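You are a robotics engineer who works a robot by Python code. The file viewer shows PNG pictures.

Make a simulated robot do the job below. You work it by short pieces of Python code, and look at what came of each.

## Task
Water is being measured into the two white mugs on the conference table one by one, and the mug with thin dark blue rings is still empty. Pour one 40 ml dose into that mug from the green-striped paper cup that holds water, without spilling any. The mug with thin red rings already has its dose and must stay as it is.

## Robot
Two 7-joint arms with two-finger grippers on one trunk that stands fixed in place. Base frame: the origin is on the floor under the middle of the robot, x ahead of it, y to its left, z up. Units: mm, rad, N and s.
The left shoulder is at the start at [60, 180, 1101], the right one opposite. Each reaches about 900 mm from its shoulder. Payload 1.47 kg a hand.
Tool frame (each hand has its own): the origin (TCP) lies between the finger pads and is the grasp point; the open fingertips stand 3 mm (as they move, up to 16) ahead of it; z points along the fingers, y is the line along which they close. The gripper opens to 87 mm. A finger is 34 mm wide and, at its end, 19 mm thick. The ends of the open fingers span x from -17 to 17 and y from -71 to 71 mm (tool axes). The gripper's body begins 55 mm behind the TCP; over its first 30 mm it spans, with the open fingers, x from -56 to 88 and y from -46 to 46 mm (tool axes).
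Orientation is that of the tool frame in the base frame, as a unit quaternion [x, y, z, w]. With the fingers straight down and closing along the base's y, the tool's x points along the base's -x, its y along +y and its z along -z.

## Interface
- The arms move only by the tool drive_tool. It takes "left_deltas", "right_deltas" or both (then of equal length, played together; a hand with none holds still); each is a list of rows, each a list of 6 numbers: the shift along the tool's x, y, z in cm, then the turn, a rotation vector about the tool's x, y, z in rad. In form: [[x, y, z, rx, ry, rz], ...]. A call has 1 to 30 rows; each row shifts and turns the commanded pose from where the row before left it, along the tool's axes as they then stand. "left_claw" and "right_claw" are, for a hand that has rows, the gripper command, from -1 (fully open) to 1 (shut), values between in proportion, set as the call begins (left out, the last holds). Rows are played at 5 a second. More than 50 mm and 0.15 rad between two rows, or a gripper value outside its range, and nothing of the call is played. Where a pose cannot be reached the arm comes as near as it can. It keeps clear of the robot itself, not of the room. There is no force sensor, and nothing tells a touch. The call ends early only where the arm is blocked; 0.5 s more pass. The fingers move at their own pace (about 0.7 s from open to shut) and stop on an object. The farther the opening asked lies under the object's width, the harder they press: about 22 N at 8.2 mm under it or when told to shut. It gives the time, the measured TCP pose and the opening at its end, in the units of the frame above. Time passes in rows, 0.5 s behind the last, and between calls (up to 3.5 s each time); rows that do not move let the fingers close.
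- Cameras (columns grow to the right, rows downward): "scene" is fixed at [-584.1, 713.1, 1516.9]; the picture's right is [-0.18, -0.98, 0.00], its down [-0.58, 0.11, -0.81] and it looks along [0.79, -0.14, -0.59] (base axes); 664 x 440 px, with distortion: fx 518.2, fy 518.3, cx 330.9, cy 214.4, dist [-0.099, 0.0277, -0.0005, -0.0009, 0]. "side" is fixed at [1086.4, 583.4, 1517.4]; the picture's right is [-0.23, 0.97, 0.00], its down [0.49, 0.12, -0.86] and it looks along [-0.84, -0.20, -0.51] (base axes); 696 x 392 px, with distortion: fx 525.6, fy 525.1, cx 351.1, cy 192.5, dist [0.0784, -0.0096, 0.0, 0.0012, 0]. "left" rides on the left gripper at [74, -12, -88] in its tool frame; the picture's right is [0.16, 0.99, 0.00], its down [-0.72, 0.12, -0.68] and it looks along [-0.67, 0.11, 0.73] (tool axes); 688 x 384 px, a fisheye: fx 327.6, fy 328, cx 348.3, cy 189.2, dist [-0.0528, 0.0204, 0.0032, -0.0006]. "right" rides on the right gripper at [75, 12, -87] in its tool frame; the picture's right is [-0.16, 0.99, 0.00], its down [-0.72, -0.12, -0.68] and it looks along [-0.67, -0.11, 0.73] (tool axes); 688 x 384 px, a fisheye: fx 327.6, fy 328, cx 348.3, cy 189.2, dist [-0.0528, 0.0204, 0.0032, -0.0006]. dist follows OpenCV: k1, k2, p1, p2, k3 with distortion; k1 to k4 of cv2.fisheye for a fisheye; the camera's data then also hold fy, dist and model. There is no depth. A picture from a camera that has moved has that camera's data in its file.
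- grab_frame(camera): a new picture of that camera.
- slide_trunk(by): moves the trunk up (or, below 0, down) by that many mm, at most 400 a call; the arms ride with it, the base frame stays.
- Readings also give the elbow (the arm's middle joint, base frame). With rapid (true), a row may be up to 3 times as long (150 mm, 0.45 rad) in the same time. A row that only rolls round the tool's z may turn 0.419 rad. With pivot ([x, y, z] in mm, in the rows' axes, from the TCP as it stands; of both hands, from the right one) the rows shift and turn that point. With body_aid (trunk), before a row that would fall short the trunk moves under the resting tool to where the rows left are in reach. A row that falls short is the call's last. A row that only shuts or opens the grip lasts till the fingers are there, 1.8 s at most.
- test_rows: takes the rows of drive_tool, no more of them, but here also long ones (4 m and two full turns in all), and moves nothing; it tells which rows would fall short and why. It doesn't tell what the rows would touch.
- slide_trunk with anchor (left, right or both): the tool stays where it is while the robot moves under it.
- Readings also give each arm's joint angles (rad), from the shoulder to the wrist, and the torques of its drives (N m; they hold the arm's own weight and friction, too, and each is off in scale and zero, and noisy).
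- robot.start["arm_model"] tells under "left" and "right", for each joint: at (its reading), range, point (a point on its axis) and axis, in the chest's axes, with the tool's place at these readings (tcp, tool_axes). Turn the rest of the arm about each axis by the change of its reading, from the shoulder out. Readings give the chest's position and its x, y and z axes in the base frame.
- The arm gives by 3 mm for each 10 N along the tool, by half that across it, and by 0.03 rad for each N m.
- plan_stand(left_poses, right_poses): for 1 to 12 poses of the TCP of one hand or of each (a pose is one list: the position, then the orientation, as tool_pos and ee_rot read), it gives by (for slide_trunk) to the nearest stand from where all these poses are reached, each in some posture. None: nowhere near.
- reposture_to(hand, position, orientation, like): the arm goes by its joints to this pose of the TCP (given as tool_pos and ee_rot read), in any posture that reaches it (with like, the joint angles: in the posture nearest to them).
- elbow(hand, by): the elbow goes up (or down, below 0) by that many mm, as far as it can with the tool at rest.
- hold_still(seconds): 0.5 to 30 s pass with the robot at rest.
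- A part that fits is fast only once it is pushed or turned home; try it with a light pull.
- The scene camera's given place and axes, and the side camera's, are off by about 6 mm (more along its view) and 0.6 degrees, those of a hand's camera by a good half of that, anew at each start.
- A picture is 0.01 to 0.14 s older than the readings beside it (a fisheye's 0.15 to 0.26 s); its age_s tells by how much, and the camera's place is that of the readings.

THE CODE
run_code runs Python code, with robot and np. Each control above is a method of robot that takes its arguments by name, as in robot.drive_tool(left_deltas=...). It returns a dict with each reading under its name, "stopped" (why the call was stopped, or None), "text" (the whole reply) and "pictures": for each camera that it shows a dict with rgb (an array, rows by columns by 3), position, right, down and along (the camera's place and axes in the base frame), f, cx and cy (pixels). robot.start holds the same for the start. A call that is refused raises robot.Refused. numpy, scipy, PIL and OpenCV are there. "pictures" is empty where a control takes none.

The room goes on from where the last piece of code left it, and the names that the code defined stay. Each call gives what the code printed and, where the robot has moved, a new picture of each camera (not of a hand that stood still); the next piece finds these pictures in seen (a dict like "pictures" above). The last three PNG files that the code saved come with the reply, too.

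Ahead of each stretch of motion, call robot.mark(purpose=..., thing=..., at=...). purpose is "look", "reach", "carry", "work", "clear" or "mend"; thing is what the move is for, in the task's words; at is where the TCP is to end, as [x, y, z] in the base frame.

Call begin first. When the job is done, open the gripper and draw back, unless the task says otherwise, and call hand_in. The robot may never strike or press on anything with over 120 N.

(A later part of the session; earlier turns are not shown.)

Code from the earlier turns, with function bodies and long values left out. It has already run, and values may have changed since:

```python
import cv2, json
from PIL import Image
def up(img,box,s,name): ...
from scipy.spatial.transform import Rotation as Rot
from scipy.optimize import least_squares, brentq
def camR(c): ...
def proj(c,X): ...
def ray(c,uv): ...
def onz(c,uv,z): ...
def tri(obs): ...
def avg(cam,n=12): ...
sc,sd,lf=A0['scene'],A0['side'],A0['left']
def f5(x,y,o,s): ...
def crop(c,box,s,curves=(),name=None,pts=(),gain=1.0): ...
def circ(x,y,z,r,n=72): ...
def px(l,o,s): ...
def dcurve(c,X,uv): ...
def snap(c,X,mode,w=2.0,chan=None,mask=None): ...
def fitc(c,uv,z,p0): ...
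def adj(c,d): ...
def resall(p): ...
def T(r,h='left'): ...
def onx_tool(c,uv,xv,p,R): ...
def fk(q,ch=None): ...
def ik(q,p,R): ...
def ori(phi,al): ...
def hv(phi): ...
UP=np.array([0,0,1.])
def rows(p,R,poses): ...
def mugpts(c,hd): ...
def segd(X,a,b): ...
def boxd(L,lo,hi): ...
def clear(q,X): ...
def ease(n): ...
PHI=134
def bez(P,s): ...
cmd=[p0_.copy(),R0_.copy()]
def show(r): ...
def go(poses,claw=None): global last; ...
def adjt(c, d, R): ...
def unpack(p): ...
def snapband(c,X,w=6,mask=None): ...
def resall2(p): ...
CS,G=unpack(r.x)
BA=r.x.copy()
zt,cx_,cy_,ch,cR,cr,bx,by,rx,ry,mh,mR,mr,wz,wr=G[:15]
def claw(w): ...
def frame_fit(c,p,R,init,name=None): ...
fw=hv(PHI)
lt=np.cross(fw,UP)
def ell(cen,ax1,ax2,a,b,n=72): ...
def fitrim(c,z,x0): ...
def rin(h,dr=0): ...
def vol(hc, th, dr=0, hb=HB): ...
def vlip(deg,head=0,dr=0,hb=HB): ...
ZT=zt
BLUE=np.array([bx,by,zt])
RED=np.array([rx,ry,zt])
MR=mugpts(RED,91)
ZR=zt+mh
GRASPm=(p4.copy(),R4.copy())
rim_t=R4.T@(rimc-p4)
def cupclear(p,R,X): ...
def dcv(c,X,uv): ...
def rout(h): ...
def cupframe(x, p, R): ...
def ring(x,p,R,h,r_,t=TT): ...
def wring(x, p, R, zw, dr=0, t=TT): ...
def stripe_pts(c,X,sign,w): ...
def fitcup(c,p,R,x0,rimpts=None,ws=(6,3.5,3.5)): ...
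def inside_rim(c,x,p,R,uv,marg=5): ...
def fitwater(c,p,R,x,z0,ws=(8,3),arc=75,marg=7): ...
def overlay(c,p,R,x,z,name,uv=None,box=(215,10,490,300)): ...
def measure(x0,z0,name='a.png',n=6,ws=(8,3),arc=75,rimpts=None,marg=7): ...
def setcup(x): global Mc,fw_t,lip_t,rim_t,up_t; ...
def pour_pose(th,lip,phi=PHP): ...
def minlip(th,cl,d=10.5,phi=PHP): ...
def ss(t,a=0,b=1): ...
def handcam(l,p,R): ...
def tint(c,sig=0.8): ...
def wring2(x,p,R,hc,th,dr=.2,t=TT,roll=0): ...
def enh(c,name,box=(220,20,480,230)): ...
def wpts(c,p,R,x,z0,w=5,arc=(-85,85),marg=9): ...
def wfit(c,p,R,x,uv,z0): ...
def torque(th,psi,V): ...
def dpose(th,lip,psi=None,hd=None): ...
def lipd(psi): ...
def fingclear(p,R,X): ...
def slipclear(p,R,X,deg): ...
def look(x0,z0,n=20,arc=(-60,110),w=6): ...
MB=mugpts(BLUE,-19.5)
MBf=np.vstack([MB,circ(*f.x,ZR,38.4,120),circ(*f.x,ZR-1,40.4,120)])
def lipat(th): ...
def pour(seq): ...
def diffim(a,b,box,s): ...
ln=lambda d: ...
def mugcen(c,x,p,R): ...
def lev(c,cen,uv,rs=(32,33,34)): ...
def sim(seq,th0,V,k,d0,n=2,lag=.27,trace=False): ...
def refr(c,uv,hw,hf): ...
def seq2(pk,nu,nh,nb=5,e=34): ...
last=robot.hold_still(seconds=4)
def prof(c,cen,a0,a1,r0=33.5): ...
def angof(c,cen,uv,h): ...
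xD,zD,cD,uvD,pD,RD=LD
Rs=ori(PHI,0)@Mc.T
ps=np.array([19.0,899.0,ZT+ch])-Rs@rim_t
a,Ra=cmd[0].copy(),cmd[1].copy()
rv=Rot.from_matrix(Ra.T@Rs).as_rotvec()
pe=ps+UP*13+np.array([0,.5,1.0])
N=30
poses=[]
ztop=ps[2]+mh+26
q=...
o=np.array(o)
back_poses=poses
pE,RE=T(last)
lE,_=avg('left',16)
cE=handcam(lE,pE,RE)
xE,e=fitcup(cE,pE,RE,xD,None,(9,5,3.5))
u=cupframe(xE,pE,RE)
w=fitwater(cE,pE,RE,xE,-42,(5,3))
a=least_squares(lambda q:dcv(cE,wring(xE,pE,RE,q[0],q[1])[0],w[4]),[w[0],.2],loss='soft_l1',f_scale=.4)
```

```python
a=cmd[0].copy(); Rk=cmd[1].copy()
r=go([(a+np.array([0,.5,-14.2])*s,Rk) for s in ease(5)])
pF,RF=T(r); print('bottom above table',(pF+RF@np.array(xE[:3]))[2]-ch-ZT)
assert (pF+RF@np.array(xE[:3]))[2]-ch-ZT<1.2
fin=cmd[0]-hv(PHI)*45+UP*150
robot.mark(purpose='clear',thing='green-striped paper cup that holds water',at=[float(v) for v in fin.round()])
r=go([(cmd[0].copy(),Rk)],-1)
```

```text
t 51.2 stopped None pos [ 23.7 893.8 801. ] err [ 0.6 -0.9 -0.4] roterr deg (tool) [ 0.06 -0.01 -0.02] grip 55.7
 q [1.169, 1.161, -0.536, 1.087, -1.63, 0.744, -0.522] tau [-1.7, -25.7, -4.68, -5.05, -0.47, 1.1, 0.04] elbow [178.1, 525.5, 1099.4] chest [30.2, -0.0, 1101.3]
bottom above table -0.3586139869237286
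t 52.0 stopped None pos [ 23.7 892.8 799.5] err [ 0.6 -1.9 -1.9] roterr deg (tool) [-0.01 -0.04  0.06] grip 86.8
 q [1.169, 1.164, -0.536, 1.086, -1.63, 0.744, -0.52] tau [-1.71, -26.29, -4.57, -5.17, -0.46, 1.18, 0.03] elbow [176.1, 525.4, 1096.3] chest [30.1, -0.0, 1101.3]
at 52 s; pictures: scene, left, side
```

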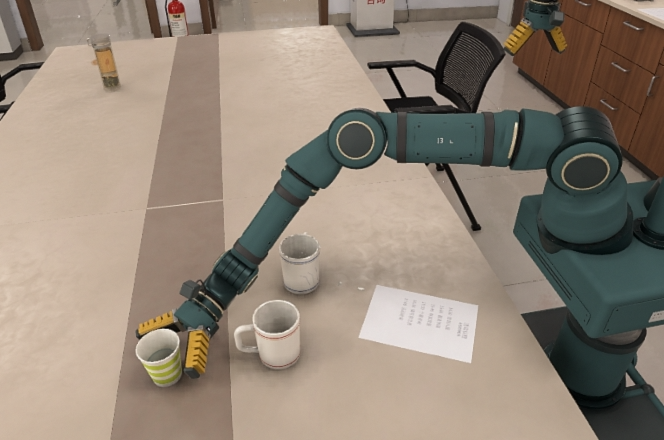

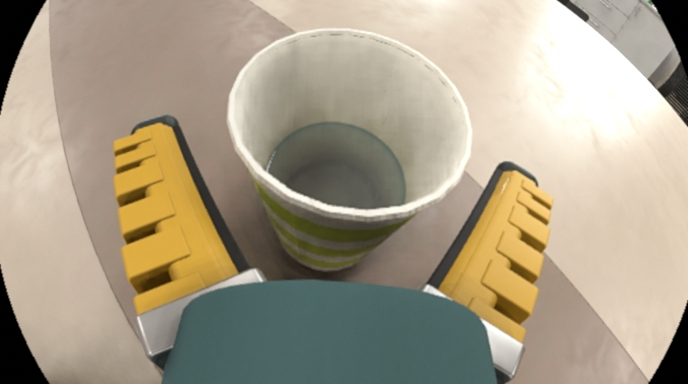

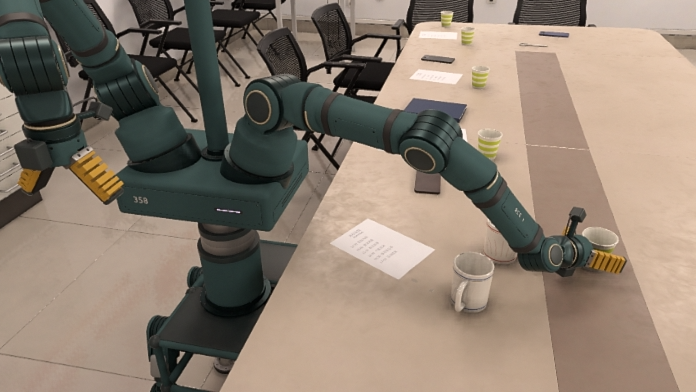

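```python
pG,RG=T(last); lG,_=avg('left',10); cG=handcam(lG,pG,RG); xG,e=fitcup(cG,pG,RG,np.r_[32,1,-2,16.6,0,.02],None,(9,5,3.5)); w=fitwater(cG,pG,RG,xG,-42.4,(5,3))
print(xG.round(3),e,cupframe(xG,pG,RG)[0].round(1),np.round(w[:4],2),'gone',110.8-w[2])
a,Ra=cmd[0].copy(),cmd[1].copy(); Re=ori(PHI,54); pe=np.array([132.,668.,1062.]); rv=Rot.from_matrix(Ra.T@Re).as_rotvec()
ce=handcam(lG,pe,Re); print(proj(ce,[BLUE+UP*16,RED+UP*16]).round())
N=17; poses=[(bez([a,a+UP*130-hv(PHI)*25,pe+hv(PHI)*90-UP*15,pe],ss(t)),Ra@Rot.from_rotvec(rv*ss(t,.2,1)).as_matrix()) for t in np.arange(1,N+1)/N]
CUPp=np.vstack([circ(19,899,ZT+h,rout(h)+1,48) for h in (30,50,65,81)])
def opclear(p,R):
    L=(CUPp-p)@R; d=[]
    for sg in (1,-1):
        for xx in np.linspace(-17,17,8): d.append(segd(L,np.array([xx,sg*18,-55.]),np.array([xx,sg*60,2.])))
    return min(min(d),boxd(L,(-56,-37,-90),(37,37,-55)))
q=np.array(last['left_joint angles']); o=[]
for p,R in poses:
    q,e=ik(q,p,R); o.append((round(clear(q,MB)),round(clear(q,MR)),round(opclear(p,R))))
o=np.array(o); print(o.T)
t_=robot.test_rows(left_deltas=rows(a,Ra,poses))['text']; print(t_)
assert o[:,:2].min()>15 and o[:,2].min()>6 and 'every row is in reach' in t_
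robot.mark(purpose='clear',thing='green-striped paper cup that holds water',at=[float(v) for v in pe])
r=go(poses)
```

```text
[31.817  0.735 -2.883 16.746 -0.091  0.05 ] 0.22161292358096413 [ 19.9 897.9 830.8] [-42.41   0.1   71.     0.14] gone 39.7992447238459
[[338. 221.]
 [291.  80.]]
[[ 29  32  33  37  49  71 100 131 147 162 179 194 194 194 195 195 195]
 [ 31  32  29  32  42  58  77  97 117 138 156 170 181 190 196 200 201]
 [ 11  13  18  24  41  67  97 130 163 195 225 251 273 289 300 306 307]]
every row is in reach
t 55.8 stopped None pos [ 131.6  668.1 1062.1] err [-0.4  0.1  0.1] roterr deg (tool) [-0.12 -0.   -0.13] grip 86.8
 q [0.784, 0.049, -0.386, 1.974, -1.045, 0.808, -1.246] tau [-1.28, -13.78, 1.07, -6.47, -0.46, 0.37, -0.02] elbow [85.5, 348.5, 1423.8] chest [29.0, 1.3, 1100.7]
at 56 s; pictures: scene, left, side
```

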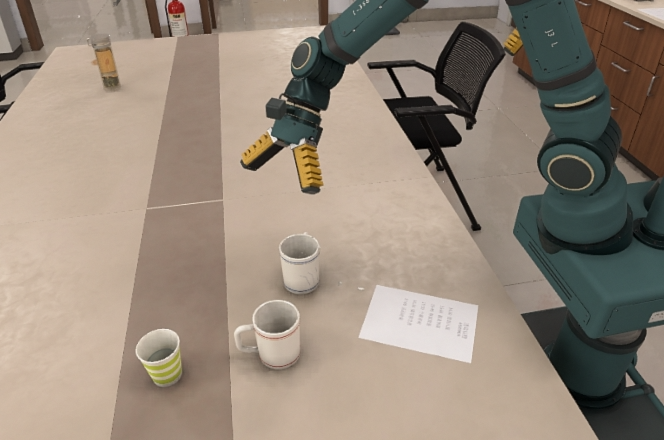

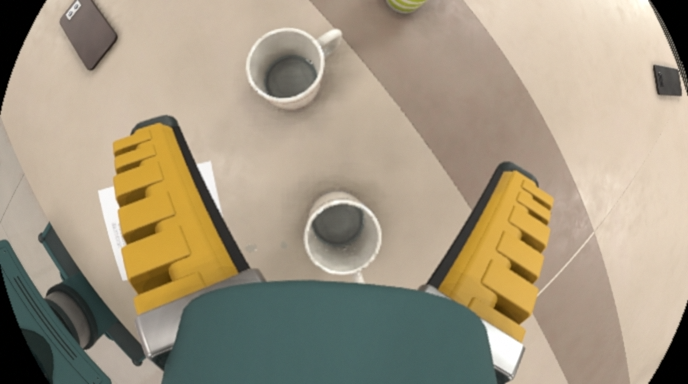

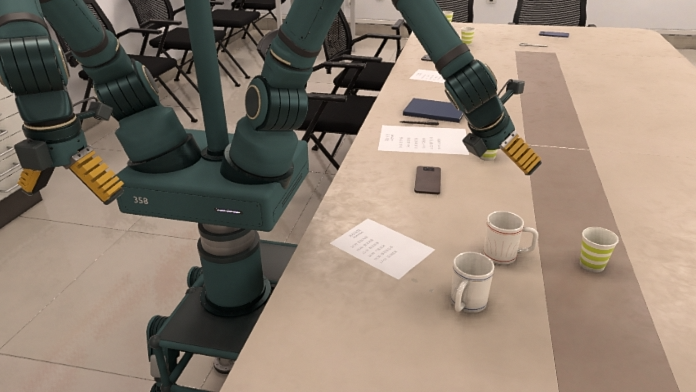

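```python
pH,RH=T(last); lH,_=avg('left',16); cH=handcam(lH,pH,RH); sH,_=avg('scene',8); dH,_=avg('side',8); sH=adj(sH,BA[0:6]); dH=adj(dH,BA[6:12])
cv=[]
for nm,c0 in (('blue',(bx,by)),('red',(rx,ry))):
    mp=snap(cH,circ(*c0,ZR,mR),'ridge',4); cen=fitc(cH,mp,ZR,[*c0,38.4]); X=circ(cen[0],cen[1],ZT+18,33.9)
    poly=proj(cH,circ(cen[0],cen[1],ZR,cen[2])).astype(np.float32); m=np.array([cv2.pointPolygonTest(poly,(float(a),float(b)),True)>7 for a,b in proj(cH,X)])
    uv=snap(tint(cH,.5),X,'up',3,mask=m); f=least_squares(lambda q:dcv(cH,circ(cen[0],cen[1],ZT+q[0],33.9,480),uv),[18],loss='soft_l1',f_scale=.3)
    print(nm,cen.round(1),'water edge h',f.x.round(1),len(uv),np.std(f.fun).round(2))
for nm,c in (('scene start',CS['sc']),('scene end',sH),('side start',CS['sd']),('side end',dH)):
    uv=snap(c,circ(19.3,898.5,ZT+ch,35.3),'ridge',2)
    f=least_squares(lambda x:dcv(c,ell(np.r_[x[:2],ZT+ch],fw,lt,x[2],x[3],480),uv),[19,899,35.5,35.5],loss='soft_l1',f_scale=.3); print(nm,f.x.round(1))
crop(cH,(225,15,400,290),4,name='a.png',gain=1.15)
Image.fromarray(np.hstack([crop(sc,(125,320,195,395),8),crop(sH,(125,320,195,395),8)])).save('b.png')
Image.fromarray(diffim(sH,sc,(110,215,500,410),3)).save('c.png')
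```

```text
blue [206.2 633.9  38.1] water edge h [15.8] 34 0.21
red [ 29.2 697.9  38.3] water edge h [16.9] 33 0.22
scene start [ 18.8 898.7  35.5  35.6]
scene end [ 19.  899.5  35.5  34.1]
side start [ 19.3 898.9  35.4  35.2]
side end [ 19.2 899.6  35.5  33.6]
at 56 s; pictures: a.png, b.png, c.png
```

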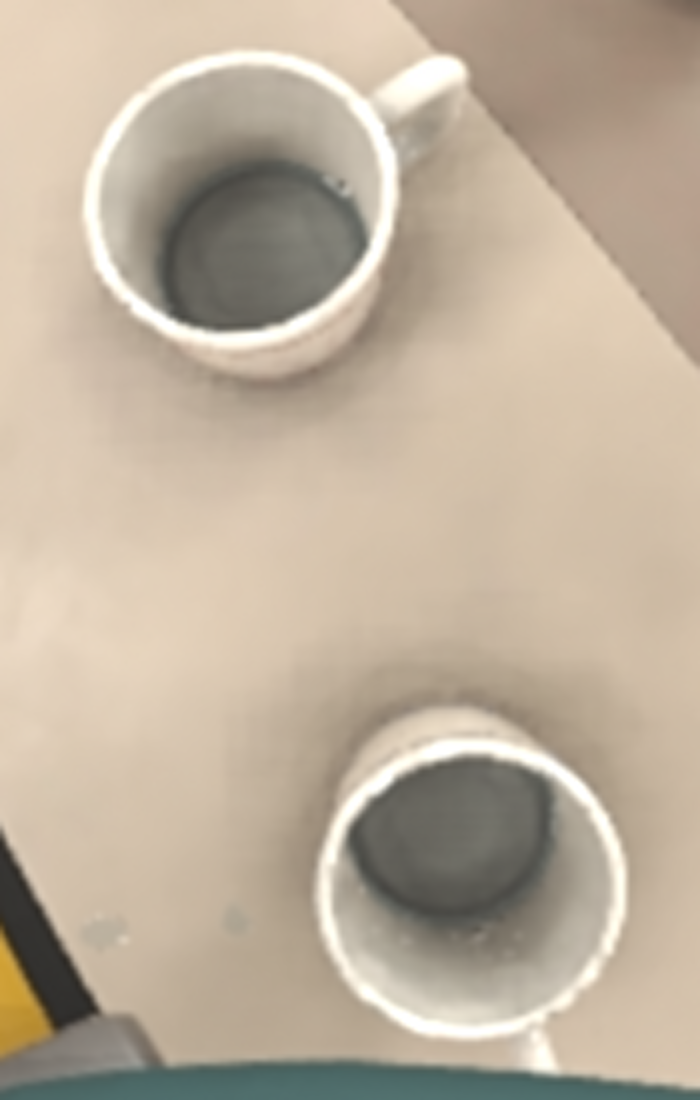

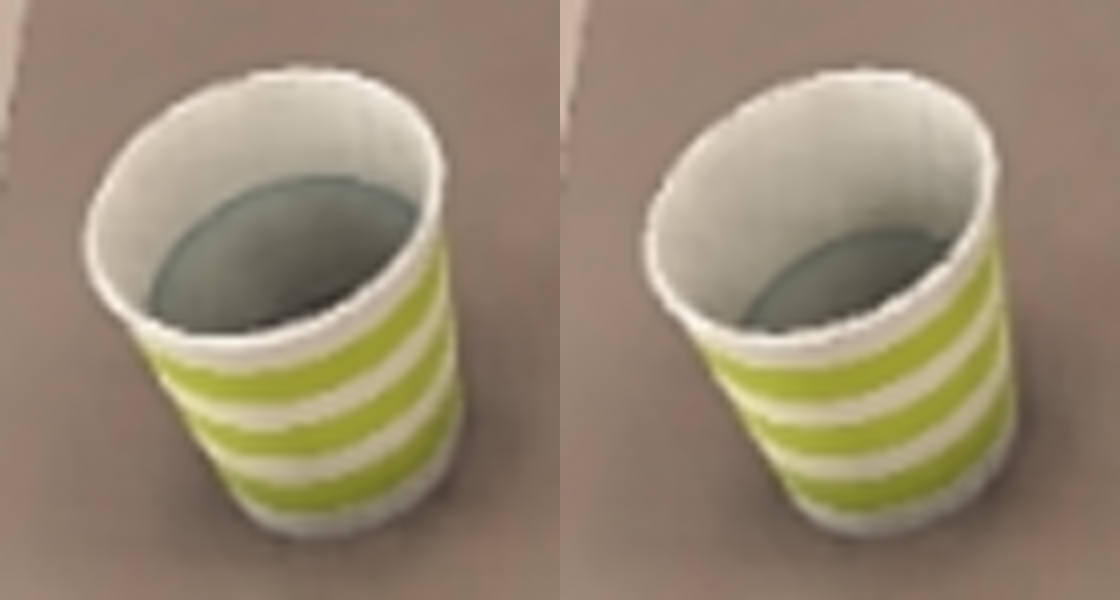

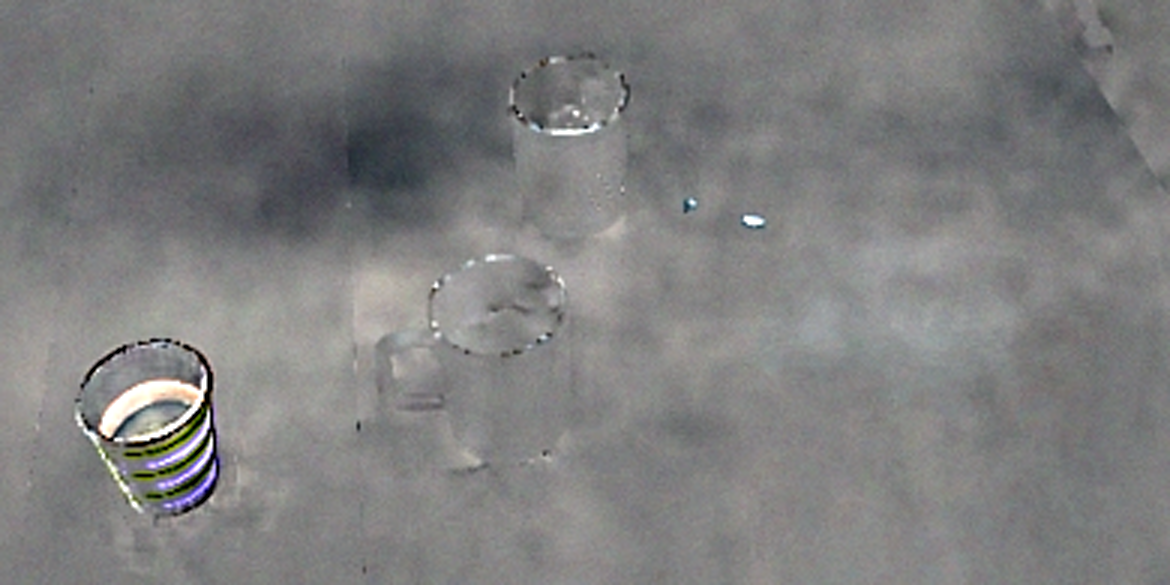

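Request:
hand_in()

```text
Handed in.
```

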